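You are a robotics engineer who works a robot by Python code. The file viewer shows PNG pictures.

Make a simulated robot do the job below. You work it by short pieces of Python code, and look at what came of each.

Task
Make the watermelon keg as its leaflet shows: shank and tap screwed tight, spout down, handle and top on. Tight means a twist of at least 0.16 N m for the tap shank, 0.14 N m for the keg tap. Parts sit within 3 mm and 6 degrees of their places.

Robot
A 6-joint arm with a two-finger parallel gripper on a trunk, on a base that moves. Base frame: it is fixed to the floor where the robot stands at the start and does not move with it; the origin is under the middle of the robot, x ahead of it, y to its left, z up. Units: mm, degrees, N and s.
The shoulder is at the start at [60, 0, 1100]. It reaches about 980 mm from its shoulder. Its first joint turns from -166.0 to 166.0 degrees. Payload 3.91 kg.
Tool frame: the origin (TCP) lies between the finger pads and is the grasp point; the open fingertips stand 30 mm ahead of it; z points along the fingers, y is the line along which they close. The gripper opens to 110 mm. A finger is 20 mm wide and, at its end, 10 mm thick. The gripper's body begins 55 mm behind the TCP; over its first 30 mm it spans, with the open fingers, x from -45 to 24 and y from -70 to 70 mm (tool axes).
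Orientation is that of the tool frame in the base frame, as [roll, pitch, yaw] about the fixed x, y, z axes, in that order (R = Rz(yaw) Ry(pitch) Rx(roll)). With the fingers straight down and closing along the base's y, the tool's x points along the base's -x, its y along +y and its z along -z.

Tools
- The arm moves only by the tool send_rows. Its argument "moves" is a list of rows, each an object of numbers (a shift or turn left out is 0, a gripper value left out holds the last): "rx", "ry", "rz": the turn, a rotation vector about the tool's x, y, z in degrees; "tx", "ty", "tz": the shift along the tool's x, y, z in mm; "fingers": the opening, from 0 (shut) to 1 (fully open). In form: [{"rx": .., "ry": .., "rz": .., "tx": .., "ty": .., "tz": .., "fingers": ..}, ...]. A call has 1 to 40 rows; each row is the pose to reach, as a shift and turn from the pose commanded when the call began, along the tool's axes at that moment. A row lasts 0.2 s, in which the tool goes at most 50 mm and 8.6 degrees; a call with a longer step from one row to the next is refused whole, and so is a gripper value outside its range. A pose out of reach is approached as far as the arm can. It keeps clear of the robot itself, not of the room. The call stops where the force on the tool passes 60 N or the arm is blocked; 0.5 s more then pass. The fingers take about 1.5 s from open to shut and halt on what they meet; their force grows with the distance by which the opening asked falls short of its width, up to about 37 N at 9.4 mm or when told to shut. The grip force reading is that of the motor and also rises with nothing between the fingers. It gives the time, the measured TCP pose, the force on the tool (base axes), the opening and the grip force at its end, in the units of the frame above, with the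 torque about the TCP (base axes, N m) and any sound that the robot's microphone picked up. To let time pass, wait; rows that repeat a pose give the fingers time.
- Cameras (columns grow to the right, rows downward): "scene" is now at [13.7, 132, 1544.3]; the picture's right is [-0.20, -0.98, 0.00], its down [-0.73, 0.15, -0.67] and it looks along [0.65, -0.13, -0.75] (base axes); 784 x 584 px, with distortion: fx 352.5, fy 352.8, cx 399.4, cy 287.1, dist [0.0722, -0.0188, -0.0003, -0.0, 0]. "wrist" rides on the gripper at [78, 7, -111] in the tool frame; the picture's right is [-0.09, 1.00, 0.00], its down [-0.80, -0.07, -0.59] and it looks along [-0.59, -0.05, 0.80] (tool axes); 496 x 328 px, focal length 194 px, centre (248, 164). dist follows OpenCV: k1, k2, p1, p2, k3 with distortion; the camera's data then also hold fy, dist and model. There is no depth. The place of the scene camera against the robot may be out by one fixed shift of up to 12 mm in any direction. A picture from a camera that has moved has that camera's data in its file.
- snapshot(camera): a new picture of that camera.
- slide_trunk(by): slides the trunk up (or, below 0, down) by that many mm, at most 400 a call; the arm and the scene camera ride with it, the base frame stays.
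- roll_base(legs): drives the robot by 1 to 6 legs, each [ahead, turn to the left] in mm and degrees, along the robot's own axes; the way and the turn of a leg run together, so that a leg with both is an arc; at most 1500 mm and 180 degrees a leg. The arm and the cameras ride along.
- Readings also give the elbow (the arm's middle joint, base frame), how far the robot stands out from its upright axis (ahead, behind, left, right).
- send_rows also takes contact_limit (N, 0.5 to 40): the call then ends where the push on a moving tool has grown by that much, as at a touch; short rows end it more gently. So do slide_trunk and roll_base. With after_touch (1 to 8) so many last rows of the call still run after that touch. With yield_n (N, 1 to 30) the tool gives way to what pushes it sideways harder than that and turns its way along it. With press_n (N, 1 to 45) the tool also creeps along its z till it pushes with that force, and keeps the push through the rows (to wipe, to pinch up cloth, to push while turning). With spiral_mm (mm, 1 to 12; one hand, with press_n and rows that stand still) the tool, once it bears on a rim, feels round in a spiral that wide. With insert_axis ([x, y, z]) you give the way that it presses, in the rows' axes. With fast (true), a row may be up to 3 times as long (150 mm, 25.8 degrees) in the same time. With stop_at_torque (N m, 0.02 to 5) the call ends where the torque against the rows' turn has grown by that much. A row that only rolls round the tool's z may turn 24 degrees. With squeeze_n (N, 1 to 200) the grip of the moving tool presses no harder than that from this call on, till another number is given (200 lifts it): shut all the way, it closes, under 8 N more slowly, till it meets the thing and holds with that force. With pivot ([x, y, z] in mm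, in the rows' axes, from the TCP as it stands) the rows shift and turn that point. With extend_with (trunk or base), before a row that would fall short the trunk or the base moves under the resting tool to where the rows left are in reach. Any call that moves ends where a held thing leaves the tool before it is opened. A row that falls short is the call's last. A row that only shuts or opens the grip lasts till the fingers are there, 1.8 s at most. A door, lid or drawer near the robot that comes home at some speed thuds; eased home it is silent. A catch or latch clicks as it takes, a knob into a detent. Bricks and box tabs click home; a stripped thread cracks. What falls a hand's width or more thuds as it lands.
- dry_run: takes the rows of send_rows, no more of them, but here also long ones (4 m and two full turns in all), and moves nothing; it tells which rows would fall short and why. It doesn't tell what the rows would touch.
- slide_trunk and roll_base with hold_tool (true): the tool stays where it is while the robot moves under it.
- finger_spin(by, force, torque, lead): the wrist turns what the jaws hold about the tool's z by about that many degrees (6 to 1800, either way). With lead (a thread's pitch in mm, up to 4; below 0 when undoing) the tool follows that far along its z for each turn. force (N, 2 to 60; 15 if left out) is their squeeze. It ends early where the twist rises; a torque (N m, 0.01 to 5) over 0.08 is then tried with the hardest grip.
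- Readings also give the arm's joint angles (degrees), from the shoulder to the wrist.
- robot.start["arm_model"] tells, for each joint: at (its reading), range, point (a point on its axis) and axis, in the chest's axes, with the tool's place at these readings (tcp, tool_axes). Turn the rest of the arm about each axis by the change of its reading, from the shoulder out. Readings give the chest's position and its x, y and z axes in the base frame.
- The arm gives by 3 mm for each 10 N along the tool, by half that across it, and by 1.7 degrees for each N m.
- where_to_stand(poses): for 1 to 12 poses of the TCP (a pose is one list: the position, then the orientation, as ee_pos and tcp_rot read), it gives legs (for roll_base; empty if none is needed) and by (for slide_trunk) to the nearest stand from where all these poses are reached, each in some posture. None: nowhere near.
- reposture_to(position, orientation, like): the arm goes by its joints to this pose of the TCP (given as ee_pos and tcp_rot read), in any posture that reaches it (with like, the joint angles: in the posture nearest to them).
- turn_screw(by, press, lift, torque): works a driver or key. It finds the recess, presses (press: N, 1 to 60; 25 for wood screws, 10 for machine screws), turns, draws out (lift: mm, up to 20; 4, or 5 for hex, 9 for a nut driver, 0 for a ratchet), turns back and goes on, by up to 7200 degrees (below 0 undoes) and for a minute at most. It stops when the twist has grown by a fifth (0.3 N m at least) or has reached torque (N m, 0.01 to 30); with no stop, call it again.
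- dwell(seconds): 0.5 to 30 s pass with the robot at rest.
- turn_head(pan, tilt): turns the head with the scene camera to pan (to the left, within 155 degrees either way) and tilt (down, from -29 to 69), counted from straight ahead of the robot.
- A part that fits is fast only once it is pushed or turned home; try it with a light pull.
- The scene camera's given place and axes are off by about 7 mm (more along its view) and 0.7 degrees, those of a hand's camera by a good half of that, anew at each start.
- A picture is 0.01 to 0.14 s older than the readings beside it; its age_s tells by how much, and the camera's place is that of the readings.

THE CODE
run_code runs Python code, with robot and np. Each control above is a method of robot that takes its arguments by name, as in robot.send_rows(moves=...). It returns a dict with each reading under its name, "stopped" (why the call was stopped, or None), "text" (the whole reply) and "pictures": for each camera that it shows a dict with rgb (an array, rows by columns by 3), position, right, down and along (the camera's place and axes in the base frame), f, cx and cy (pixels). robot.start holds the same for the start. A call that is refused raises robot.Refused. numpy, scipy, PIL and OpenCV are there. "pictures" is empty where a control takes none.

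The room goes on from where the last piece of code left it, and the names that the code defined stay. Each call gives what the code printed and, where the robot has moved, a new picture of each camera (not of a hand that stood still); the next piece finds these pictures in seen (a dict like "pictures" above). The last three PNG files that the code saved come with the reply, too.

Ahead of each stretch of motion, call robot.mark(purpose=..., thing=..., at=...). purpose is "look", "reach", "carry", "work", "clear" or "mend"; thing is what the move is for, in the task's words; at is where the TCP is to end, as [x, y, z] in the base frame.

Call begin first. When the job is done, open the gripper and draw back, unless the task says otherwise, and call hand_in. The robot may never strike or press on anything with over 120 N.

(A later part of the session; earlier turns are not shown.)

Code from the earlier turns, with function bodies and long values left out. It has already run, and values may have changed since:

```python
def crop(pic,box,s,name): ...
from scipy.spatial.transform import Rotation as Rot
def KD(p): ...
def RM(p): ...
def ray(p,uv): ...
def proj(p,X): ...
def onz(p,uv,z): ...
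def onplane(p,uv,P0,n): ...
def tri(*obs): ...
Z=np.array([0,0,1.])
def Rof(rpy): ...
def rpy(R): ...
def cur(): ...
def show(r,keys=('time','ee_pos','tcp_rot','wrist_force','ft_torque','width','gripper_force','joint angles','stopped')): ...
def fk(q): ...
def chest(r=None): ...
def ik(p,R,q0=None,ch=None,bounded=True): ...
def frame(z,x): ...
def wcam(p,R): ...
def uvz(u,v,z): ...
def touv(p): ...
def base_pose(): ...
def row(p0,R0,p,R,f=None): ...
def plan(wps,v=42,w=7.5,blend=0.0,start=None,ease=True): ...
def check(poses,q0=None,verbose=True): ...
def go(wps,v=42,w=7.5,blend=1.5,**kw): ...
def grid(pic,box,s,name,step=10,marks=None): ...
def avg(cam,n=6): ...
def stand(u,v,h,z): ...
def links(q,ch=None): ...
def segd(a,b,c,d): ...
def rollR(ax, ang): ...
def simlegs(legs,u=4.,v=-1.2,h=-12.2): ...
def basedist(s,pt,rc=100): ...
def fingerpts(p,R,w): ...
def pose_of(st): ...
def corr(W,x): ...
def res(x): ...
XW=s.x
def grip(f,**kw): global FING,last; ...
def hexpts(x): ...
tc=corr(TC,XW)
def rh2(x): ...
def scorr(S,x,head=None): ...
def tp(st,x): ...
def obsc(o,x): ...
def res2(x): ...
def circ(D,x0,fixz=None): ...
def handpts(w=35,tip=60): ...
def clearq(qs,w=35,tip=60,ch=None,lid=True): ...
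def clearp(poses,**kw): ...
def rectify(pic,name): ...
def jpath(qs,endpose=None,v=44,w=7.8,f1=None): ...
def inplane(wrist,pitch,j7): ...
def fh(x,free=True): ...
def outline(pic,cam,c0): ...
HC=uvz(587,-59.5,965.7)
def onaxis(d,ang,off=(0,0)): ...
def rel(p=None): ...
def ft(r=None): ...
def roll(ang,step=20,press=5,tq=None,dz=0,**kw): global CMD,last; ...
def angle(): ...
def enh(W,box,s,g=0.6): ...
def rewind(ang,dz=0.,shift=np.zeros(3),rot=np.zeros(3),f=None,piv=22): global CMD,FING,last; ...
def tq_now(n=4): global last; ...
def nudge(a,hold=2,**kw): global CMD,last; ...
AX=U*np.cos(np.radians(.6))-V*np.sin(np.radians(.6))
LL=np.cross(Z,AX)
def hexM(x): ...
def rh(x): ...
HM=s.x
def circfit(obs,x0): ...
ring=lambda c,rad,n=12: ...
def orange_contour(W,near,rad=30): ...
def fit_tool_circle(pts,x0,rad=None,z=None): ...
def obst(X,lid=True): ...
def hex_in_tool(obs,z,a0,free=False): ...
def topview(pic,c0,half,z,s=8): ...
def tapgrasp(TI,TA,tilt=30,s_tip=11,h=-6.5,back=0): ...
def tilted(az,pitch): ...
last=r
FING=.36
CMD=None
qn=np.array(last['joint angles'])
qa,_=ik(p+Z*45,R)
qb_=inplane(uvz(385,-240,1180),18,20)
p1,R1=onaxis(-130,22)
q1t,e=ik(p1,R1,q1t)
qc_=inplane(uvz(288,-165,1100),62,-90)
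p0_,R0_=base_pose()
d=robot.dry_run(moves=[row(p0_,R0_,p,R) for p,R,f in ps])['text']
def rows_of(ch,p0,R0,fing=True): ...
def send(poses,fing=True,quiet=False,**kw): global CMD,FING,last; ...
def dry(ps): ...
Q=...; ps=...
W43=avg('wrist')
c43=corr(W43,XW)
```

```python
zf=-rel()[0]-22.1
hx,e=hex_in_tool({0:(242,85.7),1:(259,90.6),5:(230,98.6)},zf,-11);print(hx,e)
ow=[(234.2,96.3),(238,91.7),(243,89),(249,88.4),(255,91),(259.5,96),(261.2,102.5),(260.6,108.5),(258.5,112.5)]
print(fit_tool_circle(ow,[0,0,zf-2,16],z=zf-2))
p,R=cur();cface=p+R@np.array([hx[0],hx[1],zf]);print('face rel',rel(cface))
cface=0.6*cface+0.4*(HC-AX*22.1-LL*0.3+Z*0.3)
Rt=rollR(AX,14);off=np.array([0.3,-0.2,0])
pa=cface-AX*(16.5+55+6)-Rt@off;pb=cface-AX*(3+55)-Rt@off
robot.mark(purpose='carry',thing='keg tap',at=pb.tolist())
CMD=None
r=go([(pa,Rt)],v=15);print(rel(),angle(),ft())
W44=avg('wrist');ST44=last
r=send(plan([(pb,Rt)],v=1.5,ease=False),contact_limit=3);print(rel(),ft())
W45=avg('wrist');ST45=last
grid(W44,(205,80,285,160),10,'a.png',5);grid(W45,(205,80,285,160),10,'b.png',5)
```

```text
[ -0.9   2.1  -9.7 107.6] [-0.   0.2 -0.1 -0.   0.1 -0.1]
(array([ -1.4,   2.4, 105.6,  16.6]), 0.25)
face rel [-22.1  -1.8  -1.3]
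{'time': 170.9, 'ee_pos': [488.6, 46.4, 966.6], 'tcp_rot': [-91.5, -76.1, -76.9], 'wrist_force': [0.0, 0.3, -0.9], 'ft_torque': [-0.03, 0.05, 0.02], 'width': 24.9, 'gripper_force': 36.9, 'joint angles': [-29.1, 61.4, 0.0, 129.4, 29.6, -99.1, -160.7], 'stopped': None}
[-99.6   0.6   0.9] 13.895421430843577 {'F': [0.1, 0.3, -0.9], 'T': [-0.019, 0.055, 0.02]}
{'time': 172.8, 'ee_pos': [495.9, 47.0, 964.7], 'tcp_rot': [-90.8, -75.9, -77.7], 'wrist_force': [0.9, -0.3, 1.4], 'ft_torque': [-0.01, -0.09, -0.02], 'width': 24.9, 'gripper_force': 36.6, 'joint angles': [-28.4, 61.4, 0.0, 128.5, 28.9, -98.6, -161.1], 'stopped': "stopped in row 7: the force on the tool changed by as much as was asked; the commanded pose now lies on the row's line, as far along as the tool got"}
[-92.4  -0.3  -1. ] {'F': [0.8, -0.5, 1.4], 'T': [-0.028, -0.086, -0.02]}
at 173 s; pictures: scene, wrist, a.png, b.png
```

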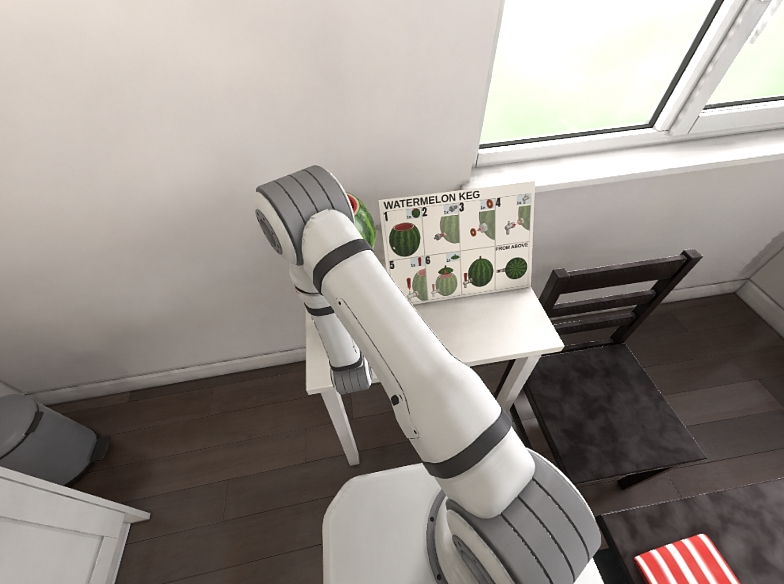

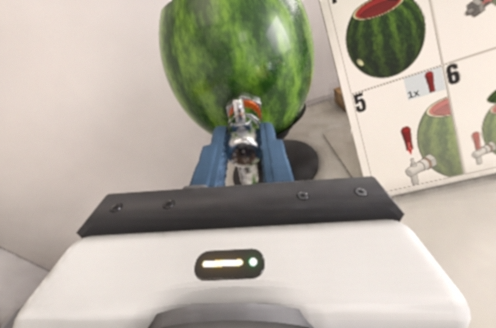

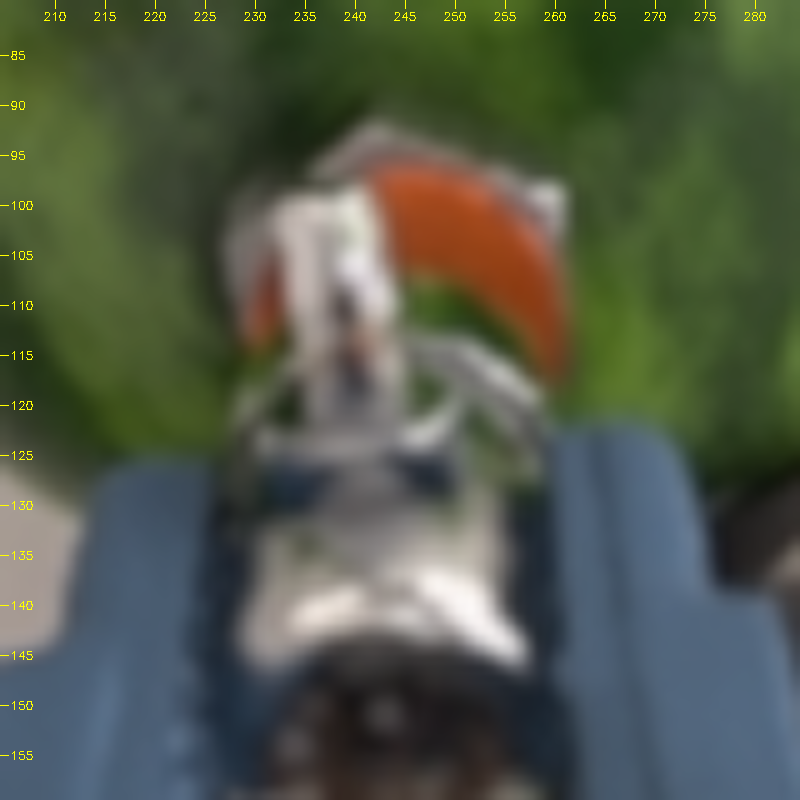

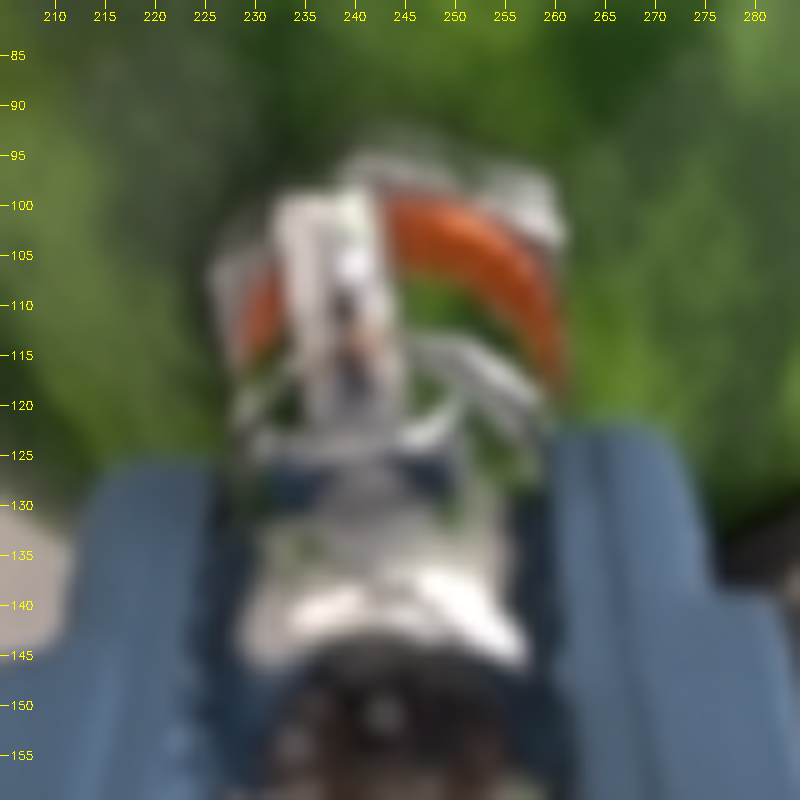

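```python
ow=[(228.6,114),(230.5,107.5),(244,99.3),(250,100),(255.5,103.5),(259.5,109),(261,115)]
print('washer45',fit_tool_circle(ow,[0,0,68,16],z=68.4))
ow=[(229,111),(230.5,104.5),(243,96),(249,96.4),(255,99.5),(259.3,105),(261.3,112)]
print('washer44',fit_tool_circle(ow,[0,0,75,16],z=75.3))
oc=[(246,106.8),(250.5,108),(255,111.3),(258.3,116),(228.5,119),(230,114.5)]
print('collar',fit_tool_circle(oc,[0,0,55,15],z=55),fit_tool_circle(oc,[0,0,55,15],z=55,rad=15))
print('hex45',hex_in_tool({0:(241.5,95.5),1:(261,103),5:(225.8,107)},70.3,-2))
```

```text
washer45 (array([ 0.3,  0.4, 68. , 15.7]), 0.11)
washer44 (array([ 0.8,  0.7, 75. , 16.1]), 0.14)
collar (array([-0.1, -0.4, 52.4, 14.2]), 0.05) (array([-1.2, -0.3, 55. , 15. ]), 0.26)
hex45 (array([ 0.3,  0.1, -1.5, 70.3]), array([ 0.3, -0.4, -0.5,  0.1,  0.2,  0.3]))
at 173 s; pictures: none, as the robot has not moved
```

```python
robot.mark(purpose='work',thing='keg tap',at=(cur()[0]+AX*5).tolist())
r=robot.send_rows(moves=[dict(tx=1.1,ty=0.45)]);last=r;print(rel(),ft())
r=robot.send_rows(moves=[{}]*7,press_n=4);last=r;CMD=None;print(rel(),ft(),r.get('mean force'),r['stopped'])
W46=avg('wrist');ST46=last;grid(W46,(205,80,285,160),10,'a.png',5)
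```

```text
[-93.1  -1.3   2.7] {'F': [0.0, 0.1, -1.4], 'T': [0.02, 0.098, 0.02]}
[-86.7  -1.4   0.3] {'F': [-2.8, -0.4, -3.2], 'T': [0.006, 0.029, 0.06]} [-0.33, -0.27, -1.41] None
at 175 s; pictures: scene, wrist, a.png
```

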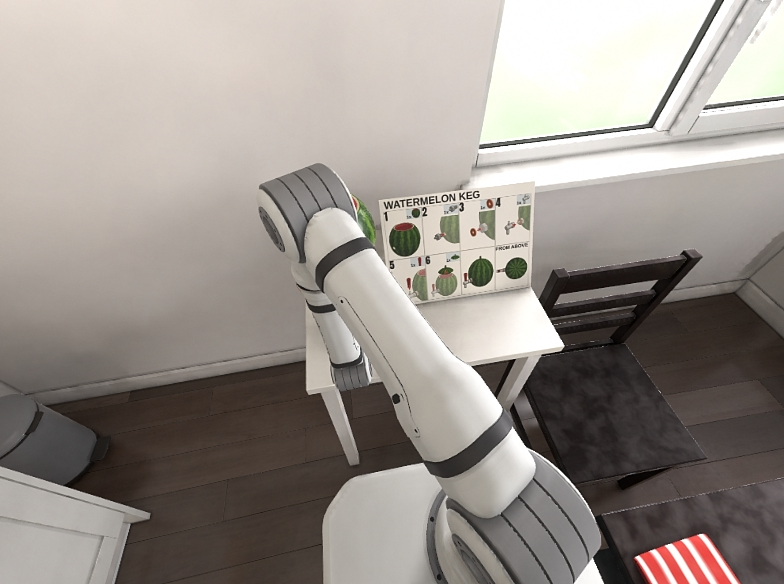

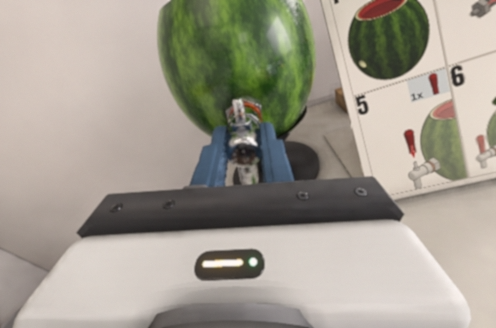

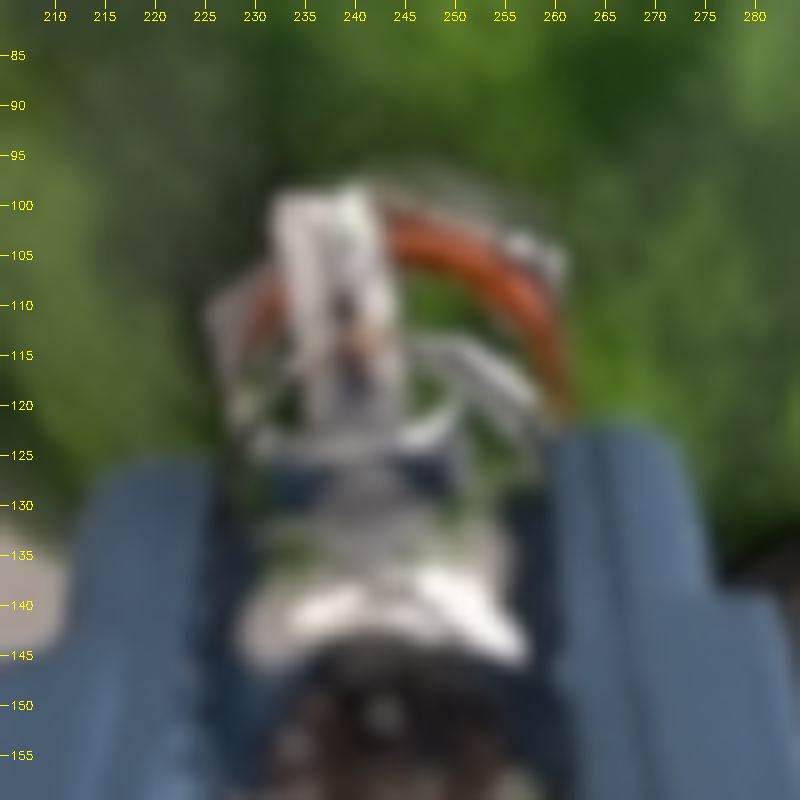

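```python
def roll2(ang,step=8.4,press=4,tq=0.08,piv=(-0.7,-0.1)):
    global last,CMD
    n=int(np.ceil(abs(ang)/step));rows=[];c=np.array(piv)
    for i in range(n):
        a=ang*(i+1)/n;M=Rot.from_euler('z',a,degrees=True).as_matrix()[:2,:2];t=c-M@c
        rows.append(dict(rz=float(a),tx=float(t[0]),ty=float(t[1])))
    kw={}
    if press: kw['press_n']=press
    if tq: kw['stop_at_torque']=tq
    r=robot.send_rows(moves=rows,**kw);last=r;CMD=None
    print('t',r['time'],'rel',rel(),'ang',round(angle(),1),'j7',r['joint angles'][6],ft(),'w',r['width'],r['stopped'],[l for l in r['text'].split('\n') if 'sound' in l or 'heard' in l or 'allow' in l])
    return r
robot.mark(purpose='work',thing='keg tap',at=(cur()[0]+AX*3).tolist())
r=roll2(326)
W47=avg('wrist');ST47=last;grid(W47,(205,80,285,190),9,'a.png',5)
```

```text
t 183.4 rel [-85.3   0.4   0.7] ang 340.4 j7 164.6 {'F': [-2.3, 0.4, -1.8], 'T': [-0.019, 0.106, -0.04]} w 24.9 None ["joints allow a turn about the tool's z of: [0.0, -330.0]"]
at 183 s; pictures: scene, wrist, a.png
```

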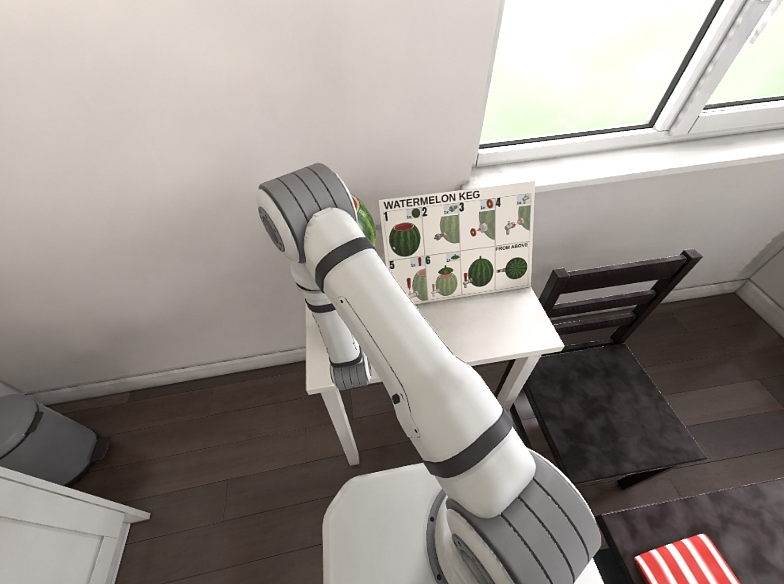

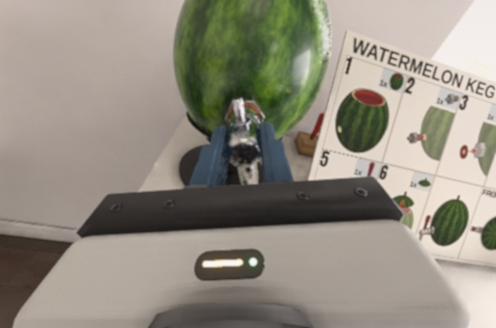

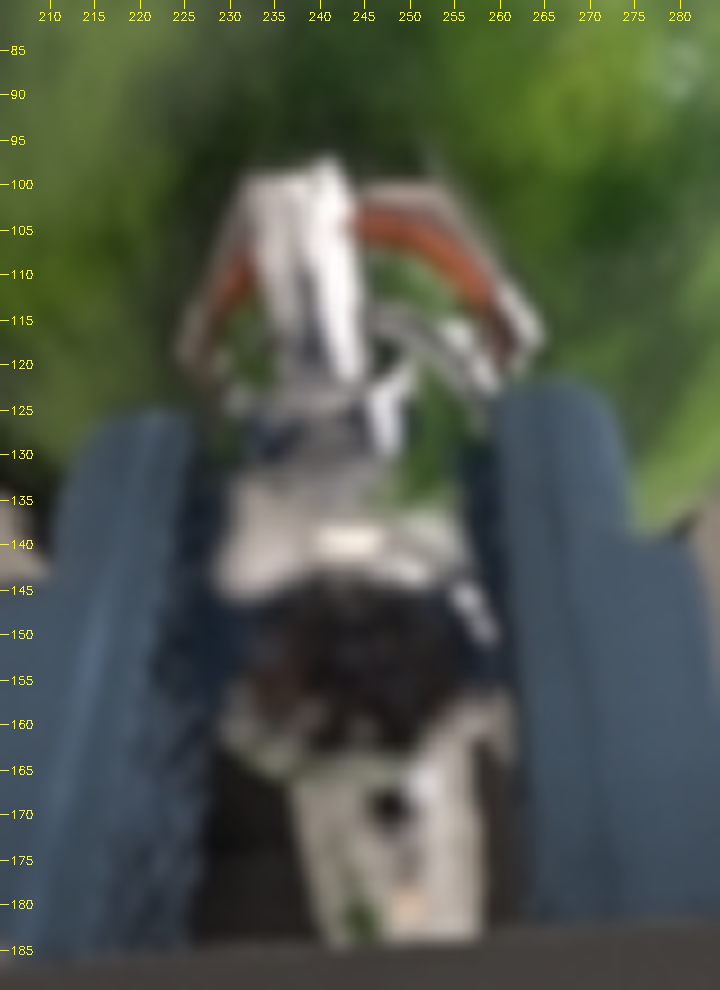

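```python
robot.mark(purpose='work',thing='keg tap',at=cur()[0].tolist())
r=robot.send_rows(moves=[dict(tz=-1.0),dict(tz=-2.0),dict(tz=-2.0),dict(tz=-2.0)]);last=r;print(rel(),ft(),np.array(r.get('mean force'))@AX)
```

```text
[-85.4   0.4   0.5] {'F': [1.7, -1.0, 0.0], 'T': [0.073, 0.057, 0.0]} 1.8915584366929745
at 184 s; pictures: scene, wrist
```

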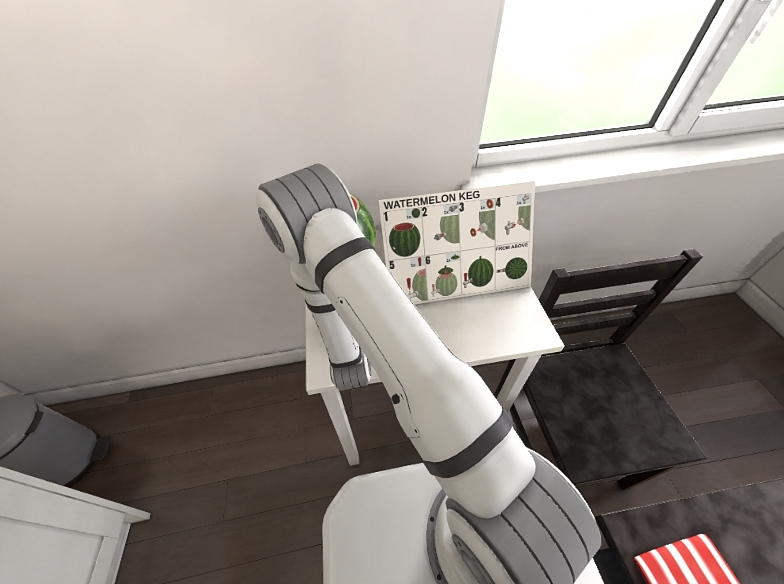

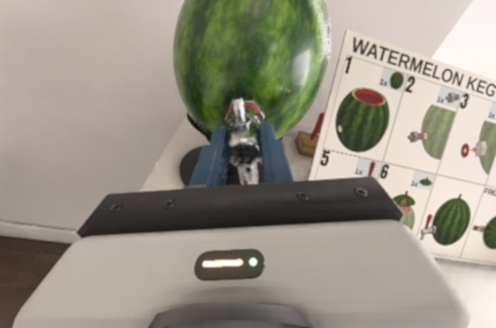

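```python
TAPOFF=0.   # tap angle (0 = spout down) minus hand angle
tap_ang=angle()
robot.mark(purpose='work',thing='keg tap',at=cur()[0].tolist())
r=grip(0.93)
W48=avg('wrist',3)
R=cur()[1]
rewind(148-angle(),dz=0.6,shift=R@np.array([-0.7,-0.1,0]))
W49=avg('wrist',3);ST49=last
grid(W48,(205,80,285,190),8,'a.png',5);grid(W49,(195,70,295,190),8,'b.png',5)
```

```text
{'time': 185.6, 'ee_pos': [502.7, 48.2, 967.9], 'tcp_rot': [90.8, -70.0, 100.6], 'wrist_force': [0.0, -0.1, -0.1], 'ft_torque': [-0.01, 0.03, 0.02], 'width': 102.2, 'gripper_force': 0.0, 'joint angles': [-28.0, 61.2, 0.0, 127.6, 28.5, -97.5, 164.2], 'stopped': None}
back: rel [-84.5  -0.2  -0.7] ang 147.7 {'F': [0.7, -0.6, 0.7], 'T': [0.03, 0.045, -0.02]} None
at 188 s; pictures: scene, wrist, a.png, b.png
```

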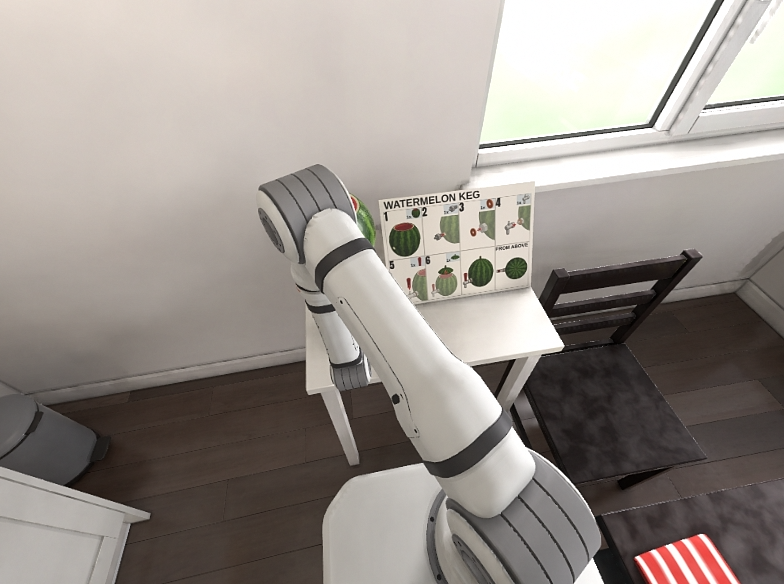

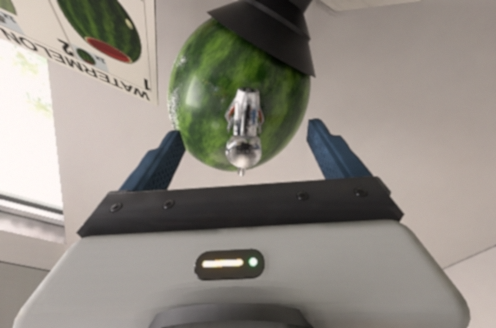

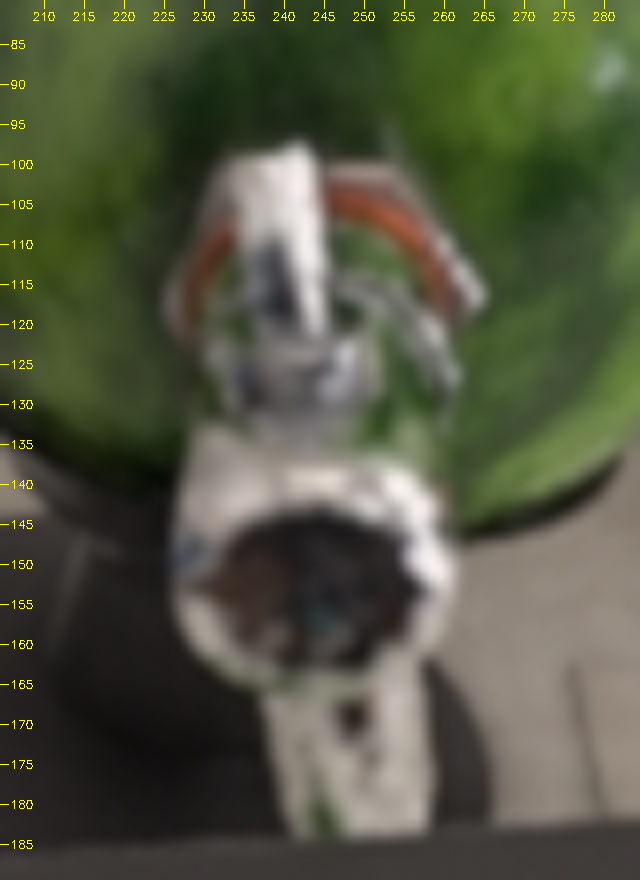

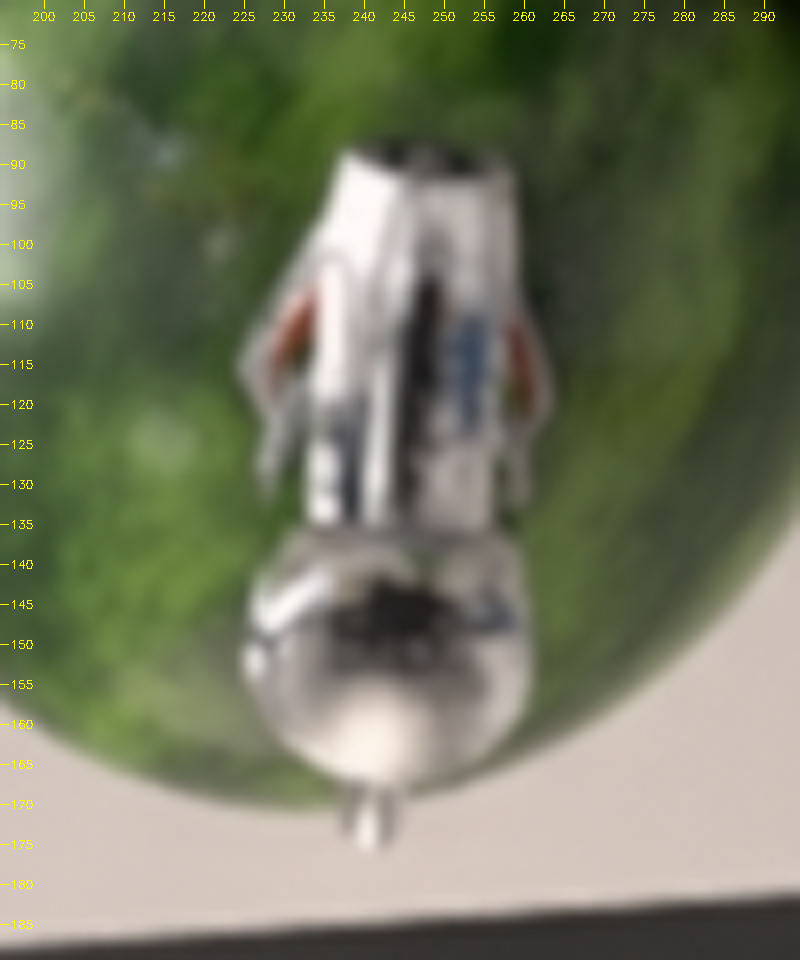

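```python
def turn_tap(ang,step,tq=0.08,press=4):
    global tap_ang
    a0=last['joint angles'][6];h0=angle()
    r=roll(ang,step,press,tq)
    d=(angle()-h0+30)%360-30;tap_ang+=d;print('tap angle',round(tap_ang,1),round(tap_ang%360,1));return r
robot.mark(purpose='work',thing='keg tap',at=(cur()[0]+AX*2).tolist())
r=grip(0);print(rel(),ft())
r=turn_tap(196,18)
W50=avg('wrist',3)
if not r['stopped']:
    r=grip(0.93)
    rewind(10-angle(),dz=-0.8)
    W51=avg('wrist',3);ST51=last
    grid(W51,(195,80,295,190),8,'a.png',5)
```

```text
{'time': 189.4, 'ee_pos': [503.6, 48.8, 965.4], 'tcp_rot': [-90.7, 58.0, -79.1], 'wrist_force': [-0.9, 0.2, 0.5], 'ft_torque': [0.0, -0.04, -0.03], 'width': 25.0, 'gripper_force': 37.1, 'joint angles': [-28.0, 61.2, 0.0, 127.5, 28.6, -97.4, -27.8], 'stopped': None}
[-84.5  -0.1  -0.3] {'F': [-0.8, 0.4, 0.5], 'T': [-0.008, -0.039, -0.03]}
t 192.1 rel [-83.8  -0.3   0.9] ang 344.5 {'F': [-3.6, -0.3, -0.5], 'T': [-0.001, -0.153, 0.01]} w 25.0 None ["joints allow a turn about the tool's z of: [0.0, -340.0]"]
tap angle 536.8 176.8
{'time': 193.9, 'ee_pos': [504.7, 48.9, 966.7], 'tcp_rot': [89.5, -74.6, 101.9], 'wrist_force': [-0.1, 0.1, 0.1], 'ft_torque': [0.02, 0.0, 0.0], 'width': 102.0, 'gripper_force': 0.1, 'joint angles': [-27.8, 61.4, 0.0, 127.3, 28.2, -97.8, 168.8], 'stopped': None}
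back: rel [-83.7  -0.1   0.4] ang 9.2 {'F': [-0.2, -0.4, -0.8], 'T': [0.024, 0.016, -0.02]} None
at 197 s; pictures: scene, wrist, a.png
```

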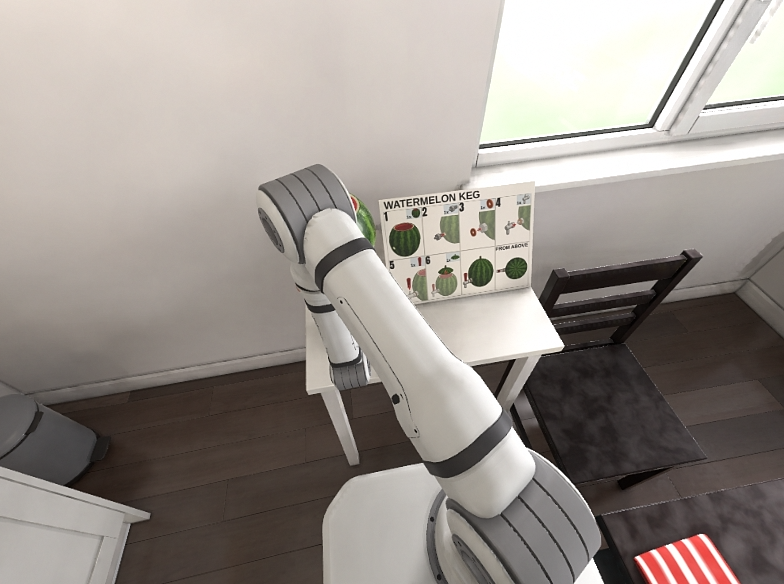

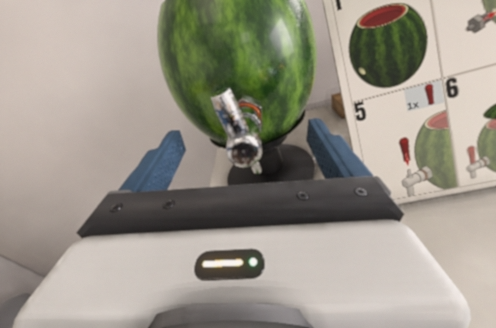

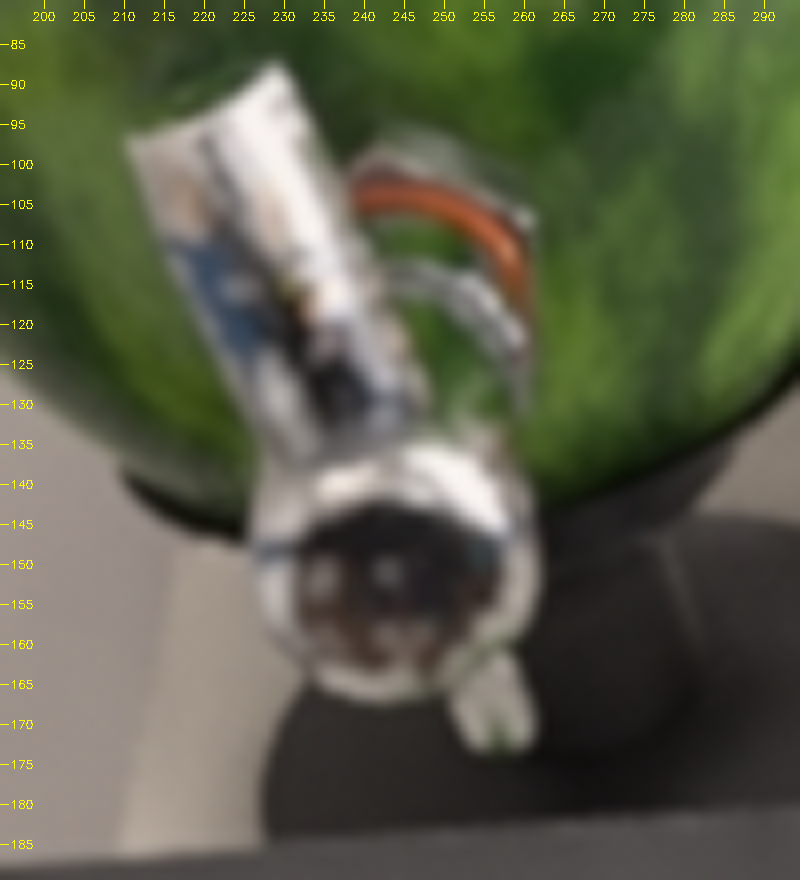

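```python
def tap_in_tool(tip,zz,c=(0,0)):
    a=onz(tc,tip,zz);return np.degrees(np.arctan2(a[1]-c[1],a[0]-c[0])),np.hypot(a[0]-c[0],a[1]-c[1])
print(onz(tc,(244,152.5),1.5))
print('spout',tap_in_tool((220,92.3),12),'stem',tap_in_tool((257,171.5),20))
print('W49 spout',tap_in_tool((248,89),12),'stem',tap_in_tool((240.3,174),20))
print('W48 stem',tap_in_tool((238.7,99),20),'spout',tap_in_tool((249.5,183),12))
```

```text
[1.  0.5 1.5]
spout (np.float64(-14.769613099907644), np.float64(41.49943412499557)) stem (np.float64(165.45372090264442), np.float64(32.84006353068864))
W49 spout (np.float64(9.779784186941553), np.float64(41.08059683757536)) stem (np.float64(-168.80351823837086), np.float64(33.83799856648853))
W48 stem (np.float64(-0.1010073572058892), np.float64(32.33246637918721)) spout (np.float64(178.30793563748853), np.float64(37.35775997993022))
at 197 s; pictures: none, as the robot has not moved
```

```python
tap_ang=534.5
robot.mark(purpose='work',thing='keg tap',at=(cur()[0]+AX*2).tolist())
r=grip(0);print(rel(),ft())
r=turn_tap(334,10,0.08)
W52=avg('wrist',3);ST52=last
grid(W52,(195,80,295,190),8,'a.png',5)
```

```text
{'time': 198.7, 'ee_pos': [504.8, 50.2, 966.7], 'tcp_rot': [-90.8, -80.6, -77.8], 'wrist_force': [0.1, 0.1, 0.4], 'ft_torque': [0.01, -0.02, 0.03], 'width': 24.9, 'gripper_force': 37.3, 'joint angles': [-27.9, 61.4, 0.0, 127.2, 28.5, -97.4, -166.5], 'stopped': None}
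[-83.   1.   1.] {'F': [0.1, 0.1, 0.4], 'T': [0.006, -0.022, 0.03]}
t 206.0 rel [-80.8  -1.2   0.4] ang 343.7 {'F': [-3.2, 1.7, 0.3], 'T': [-0.034, -0.167, 0.02]} w 24.8 None ["joints allow a turn about the tool's z of: [0.0, -340.0]"]
tap angle 508.8 148.8
at 206 s; pictures: scene, wrist, a.png
```

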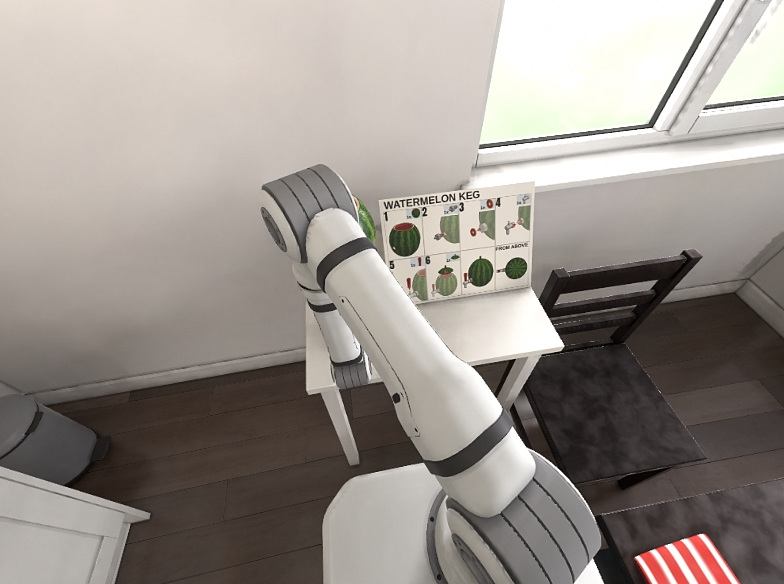

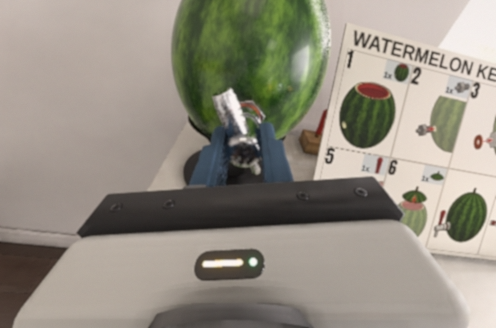

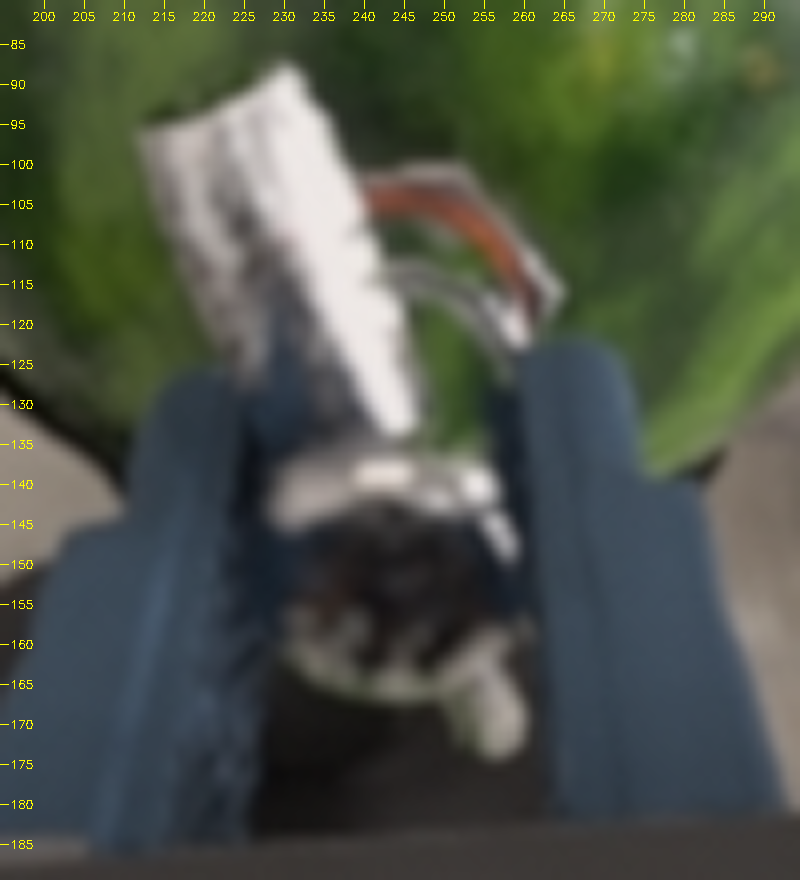

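```python
tap_ang=869.
def turn_tap(ang,step,tq=0.08,press=4):
    global tap_ang
    a0=last['joint angles'][6]
    r=roll(ang,step,press,tq)
    tap_ang+=r['joint angles'][6]-a0;print('tap angle',round(tap_ang,1),round(tap_ang%360,1));return r
robot.mark(purpose='work',thing='keg tap',at=(cur()[0]+AX*1).tolist())
r=grip(0.93)
rewind(135-angle(),dz=-0.8)
W53=avg('wrist',3);ST53=last
r=grip(0);print(rel(),ft())
r=turn_tap(200,7,0.07,press=3)
W54=avg('wrist',3);ST54=last
grid(W53,(195,80,295,190),8,'a.png',5);grid(W54,(195,80,295,190),8,'b.png',5)
```

```text
{'time': 207.3, 'ee_pos': [506.6, 49.5, 965.1], 'tcp_rot': [90.3, -73.5, 101.3], 'wrist_force': [0.0, 0.6, -1.0], 'ft_torque': [0.02, 0.01, 0.0], 'width': 102.2, 'gripper_force': 0.1, 'joint angles': [-27.4, 61.4, 0.0, 126.9, 27.8, -97.3, 167.5], 'stopped': None}
back: rel [-81.9  -0.3  -0.2] ang 135.0 {'F': [0.6, -0.1, -0.3], 'T': [0.049, -0.01, -0.02]} None
{'time': 211.4, 'ee_pos': [505.8, 47.7, 965.5], 'tcp_rot': [-90.4, 44.9, -78.9], 'wrist_force': [-0.3, -0.2, 0.3], 'ft_torque': [0.0, 0.01, 0.02], 'width': 24.6, 'gripper_force': 36.4, 'joint angles': [-27.6, 61.3, 0.0, 127.0, 28.2, -97.0, -41.1], 'stopped': None}
[-82.5  -1.6  -0.2] {'F': [-0.3, -0.1, 0.3], 'T': [0.002, 0.01, 0.02]}
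t 218.5 rel [-80.2  -0.3   0.5] ang 335.1 {'F': [-0.8, 0.1, 0.4], 'T': [0.01, -0.053, 0.01]} w 24.6 stopped in row 29: the torque grew by the amount asked; the commanded pose is now the measured one ["joints allow a turn about the tool's z of: [10.0, -330.0]"]
tap angle 1069.0 349.0
at 218 s; pictures: scene, wrist, a.png, b.png
```

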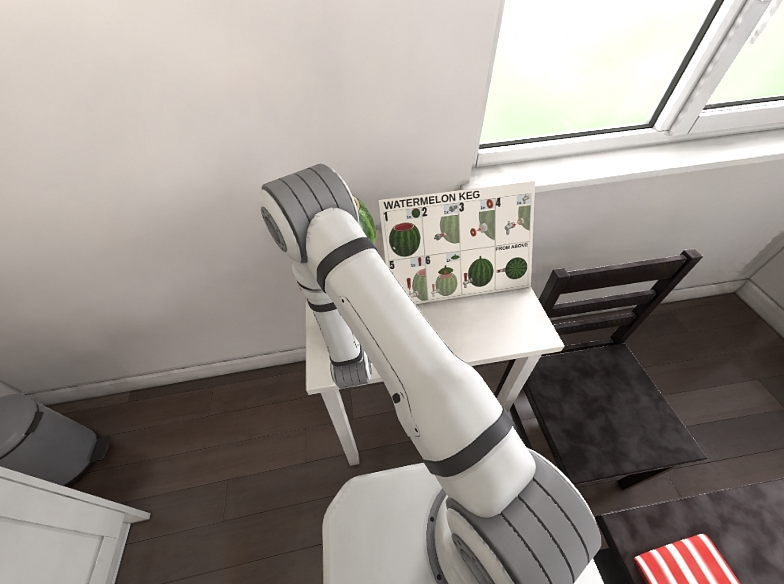

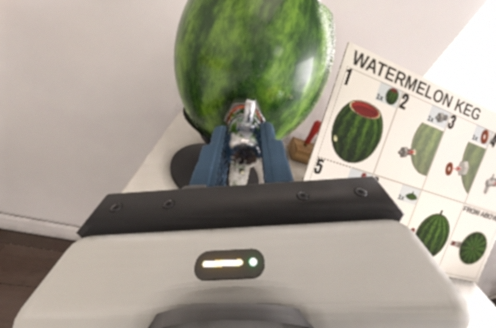

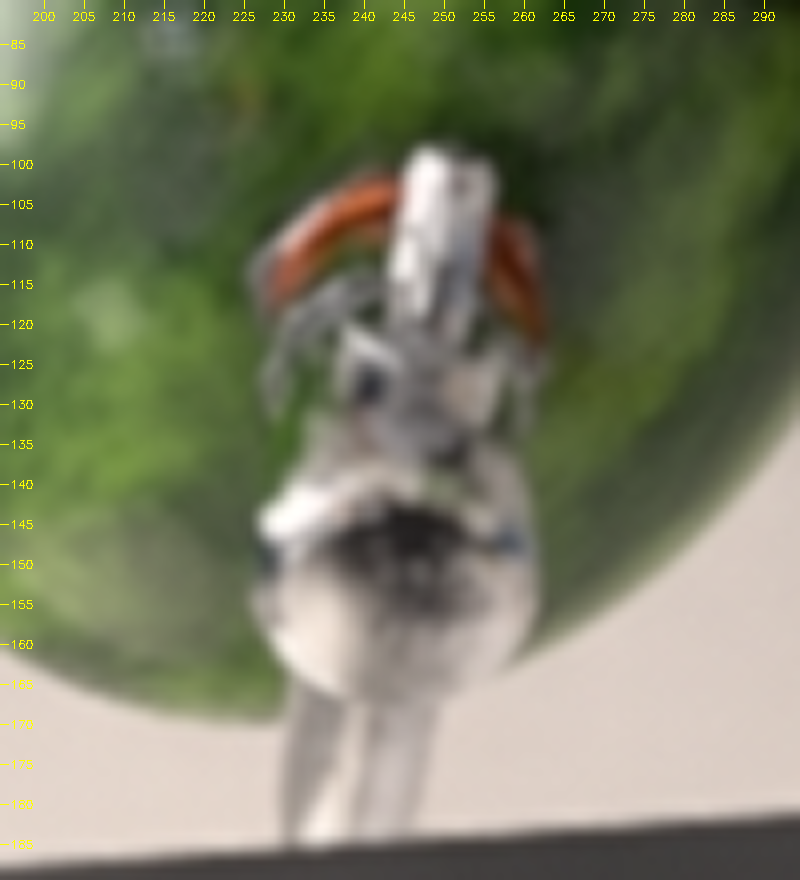

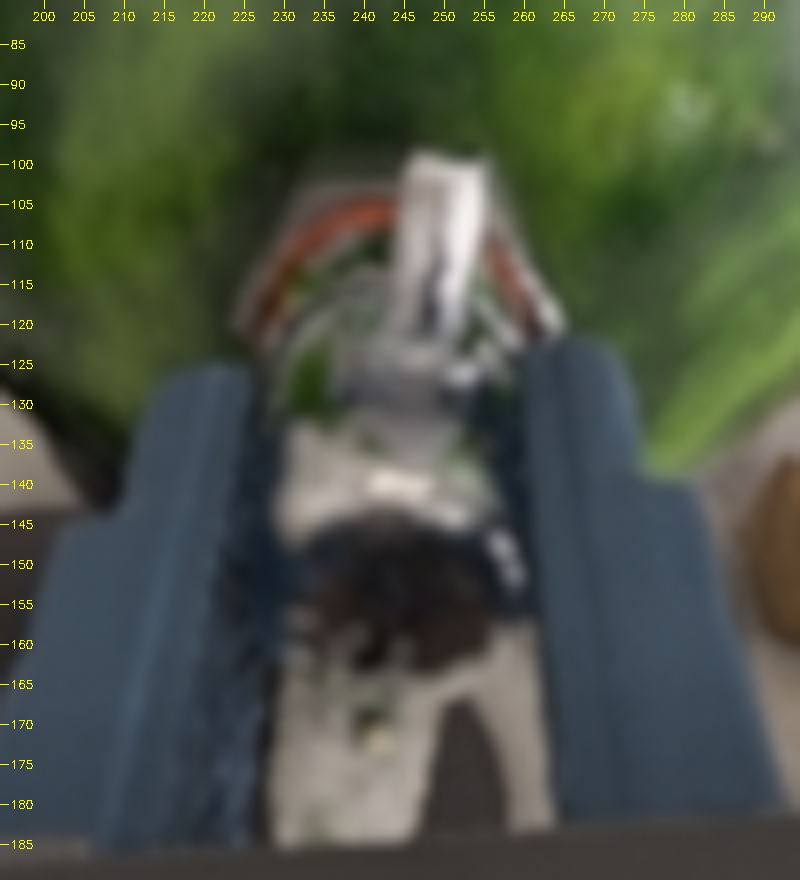

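```python
a=onz(tc,(250.4,100.2),19);b=onz(tc,(238.3,183),11);TAPOFF=np.degrees(np.arctan2(a[1]-b[1],a[0]-b[0]));print('offset',TAPOFF,'tap',angle()+TAPOFF)
robot.mark(purpose='work',thing='keg tap',at=cur()[0].tolist())
for i in range(3):
    t=nudge(3,hold=1);print('   tap',round(angle()+TAPOFF,1))
    if t>0.2: break
```

```text
offset 13.578308223478336 tap 348.67914139603425
ang 337.8 j7 161.6 twist 0.149 {'F': [-0.1, -0.7, 0.7], 'T': [-0.149, -0.082, 0.02]} w 24.6 None []
   tap 351.4
ang 340.7 j7 164.6 twist 0.122 {'F': [0.2, -0.5, 0.1], 'T': [-0.122, -0.148, 0.0]} w 24.6 None []
   tap 354.3
ang 343.7 j7 167.4 twist 0.169 {'F': [0.1, -0.9, 0.3], 'T': [-0.169, -0.129, 0.0]} w 24.6 None []
   tap 357.3
at 221 s; pictures: scene, wrist
```

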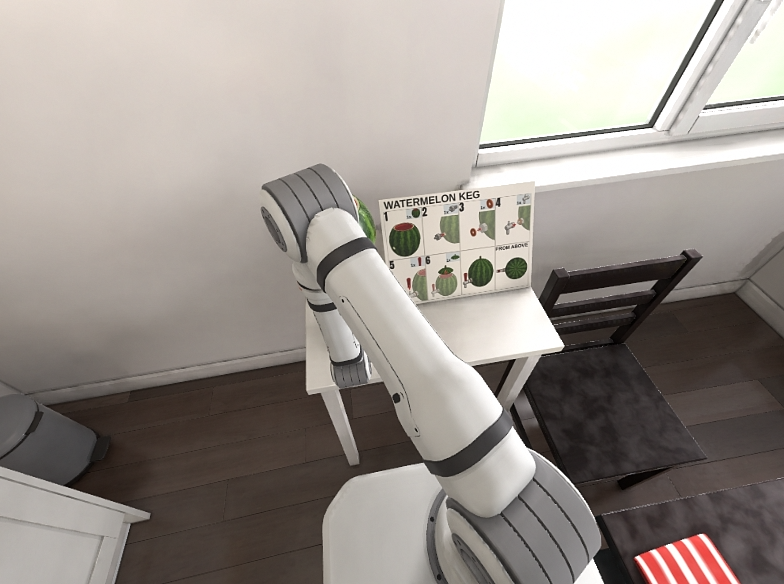

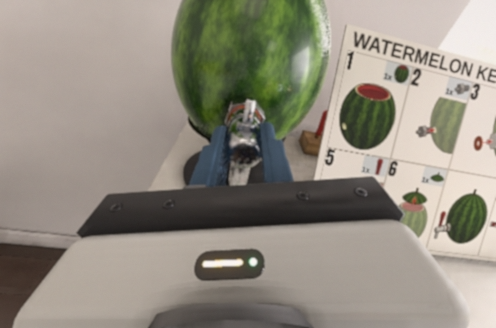

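```python
t=nudge(3.8,hold=1);print('   tap',round(angle()+TAPOFF,1))
Ts=[t]
for i in range(4):
    r=robot.dwell(seconds=0.5);Ts.append(-np.array(r['ft_torque'])@AX)
last=r;print(np.round(Ts,3).tolist(),np.mean(Ts))
W55=avg('wrist',4);ST55=last
grid(W55,(195,80,295,190),8,'a.png',5)
```

```text
ang 347.2 j7 171.1 twist 0.176 {'F': [-0.9, 0.1, 1.8], 'T': [-0.176, 0.036, 0.0]} w 24.6 None []
   tap 360.8
[0.176, 0.211, 0.165, 0.176, 0.165] 0.17863322255711162
at 224 s; pictures: scene, wrist, a.png
```

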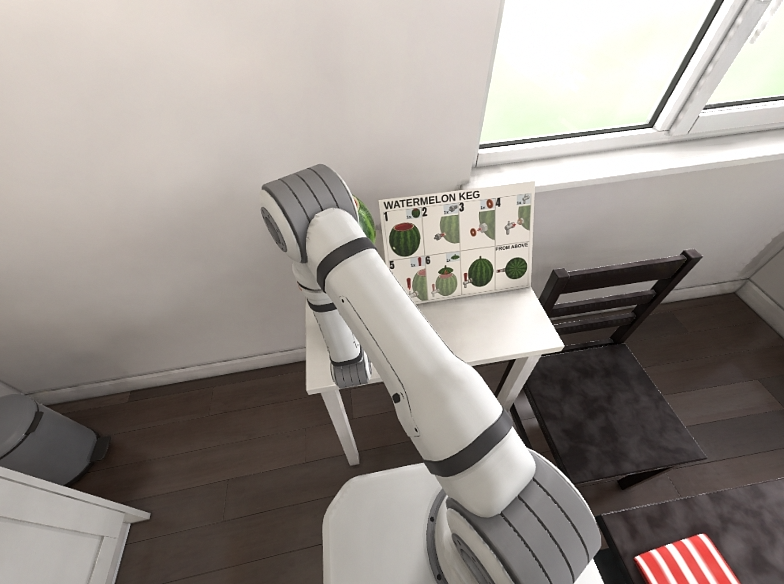

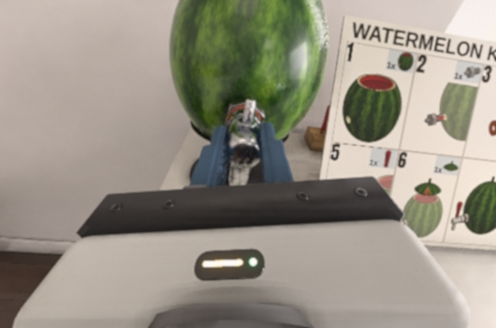

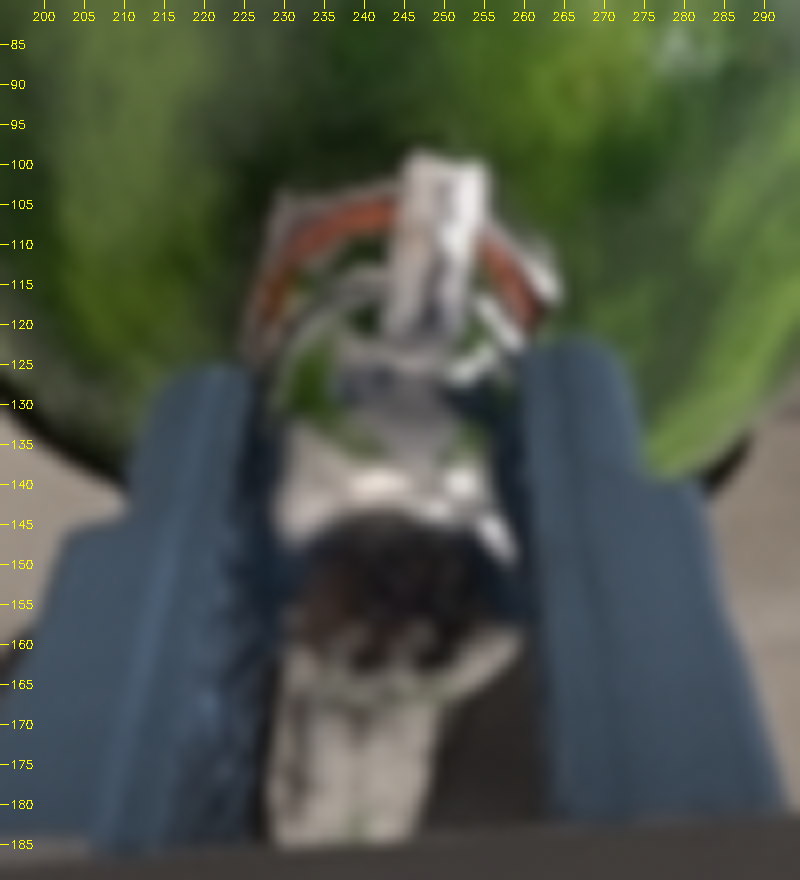

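```python
TAPF=dict(last)
p,R=cur()
robot.mark(purpose='clear',thing='keg tap',at=(p-AX*55).tolist())
r=grip(0.42)
W56=avg('wrist',4);ST56=last
p,R=cur();CMD=None
r=go([(p-AX*36,R),(p-AX*55+Z*3,R@Rot.from_euler('z',-7,degrees=True).as_matrix())],v=22,blend=0.8)
W57=avg('wrist');ST57=last;c57=corr(W57,XW)
SB=HC+AX*(-61.3)-LL*0.5+Z*0.2
grid(W57,(210,65,285,160),10,'a.png',5,marks=proj(c57,[SB+Z*33,SB+Z*17,SB-AX*8-Z*42,SB-AX*19]))
print(rel(),angle())
```

```text
{'time': 224.1, 'ee_pos': [508.2, 49.7, 966.5], 'tcp_rot': [88.4, -77.8, 103.1], 'wrist_force': [0.9, -0.6, -0.4], 'ft_torque': [-0.02, -0.04, -0.02], 'width': 45.7, 'gripper_force': 0.1, 'joint angles': [-27.4, 61.5, 0.0, 126.7, 27.8, -97.7, 171.6], 'stopped': None}
{'time': 225.3, 'ee_pos': [452.7, 37.5, 970.4], 'tcp_rot': [90.1, -70.6, 101.6], 'wrist_force': [-0.1, 0.5, -0.2], 'ft_torque': [-0.03, -0.01, 0.03], 'width': 45.7, 'gripper_force': 0.0, 'joint angles': [-32.1, 61.6, 0.0, 134.4, 33.1, -103.5, 169.2], 'stopped': None}
[-136.6   -0.9    4.7] 340.6
at 225 s; pictures: scene, wrist, a.png
```

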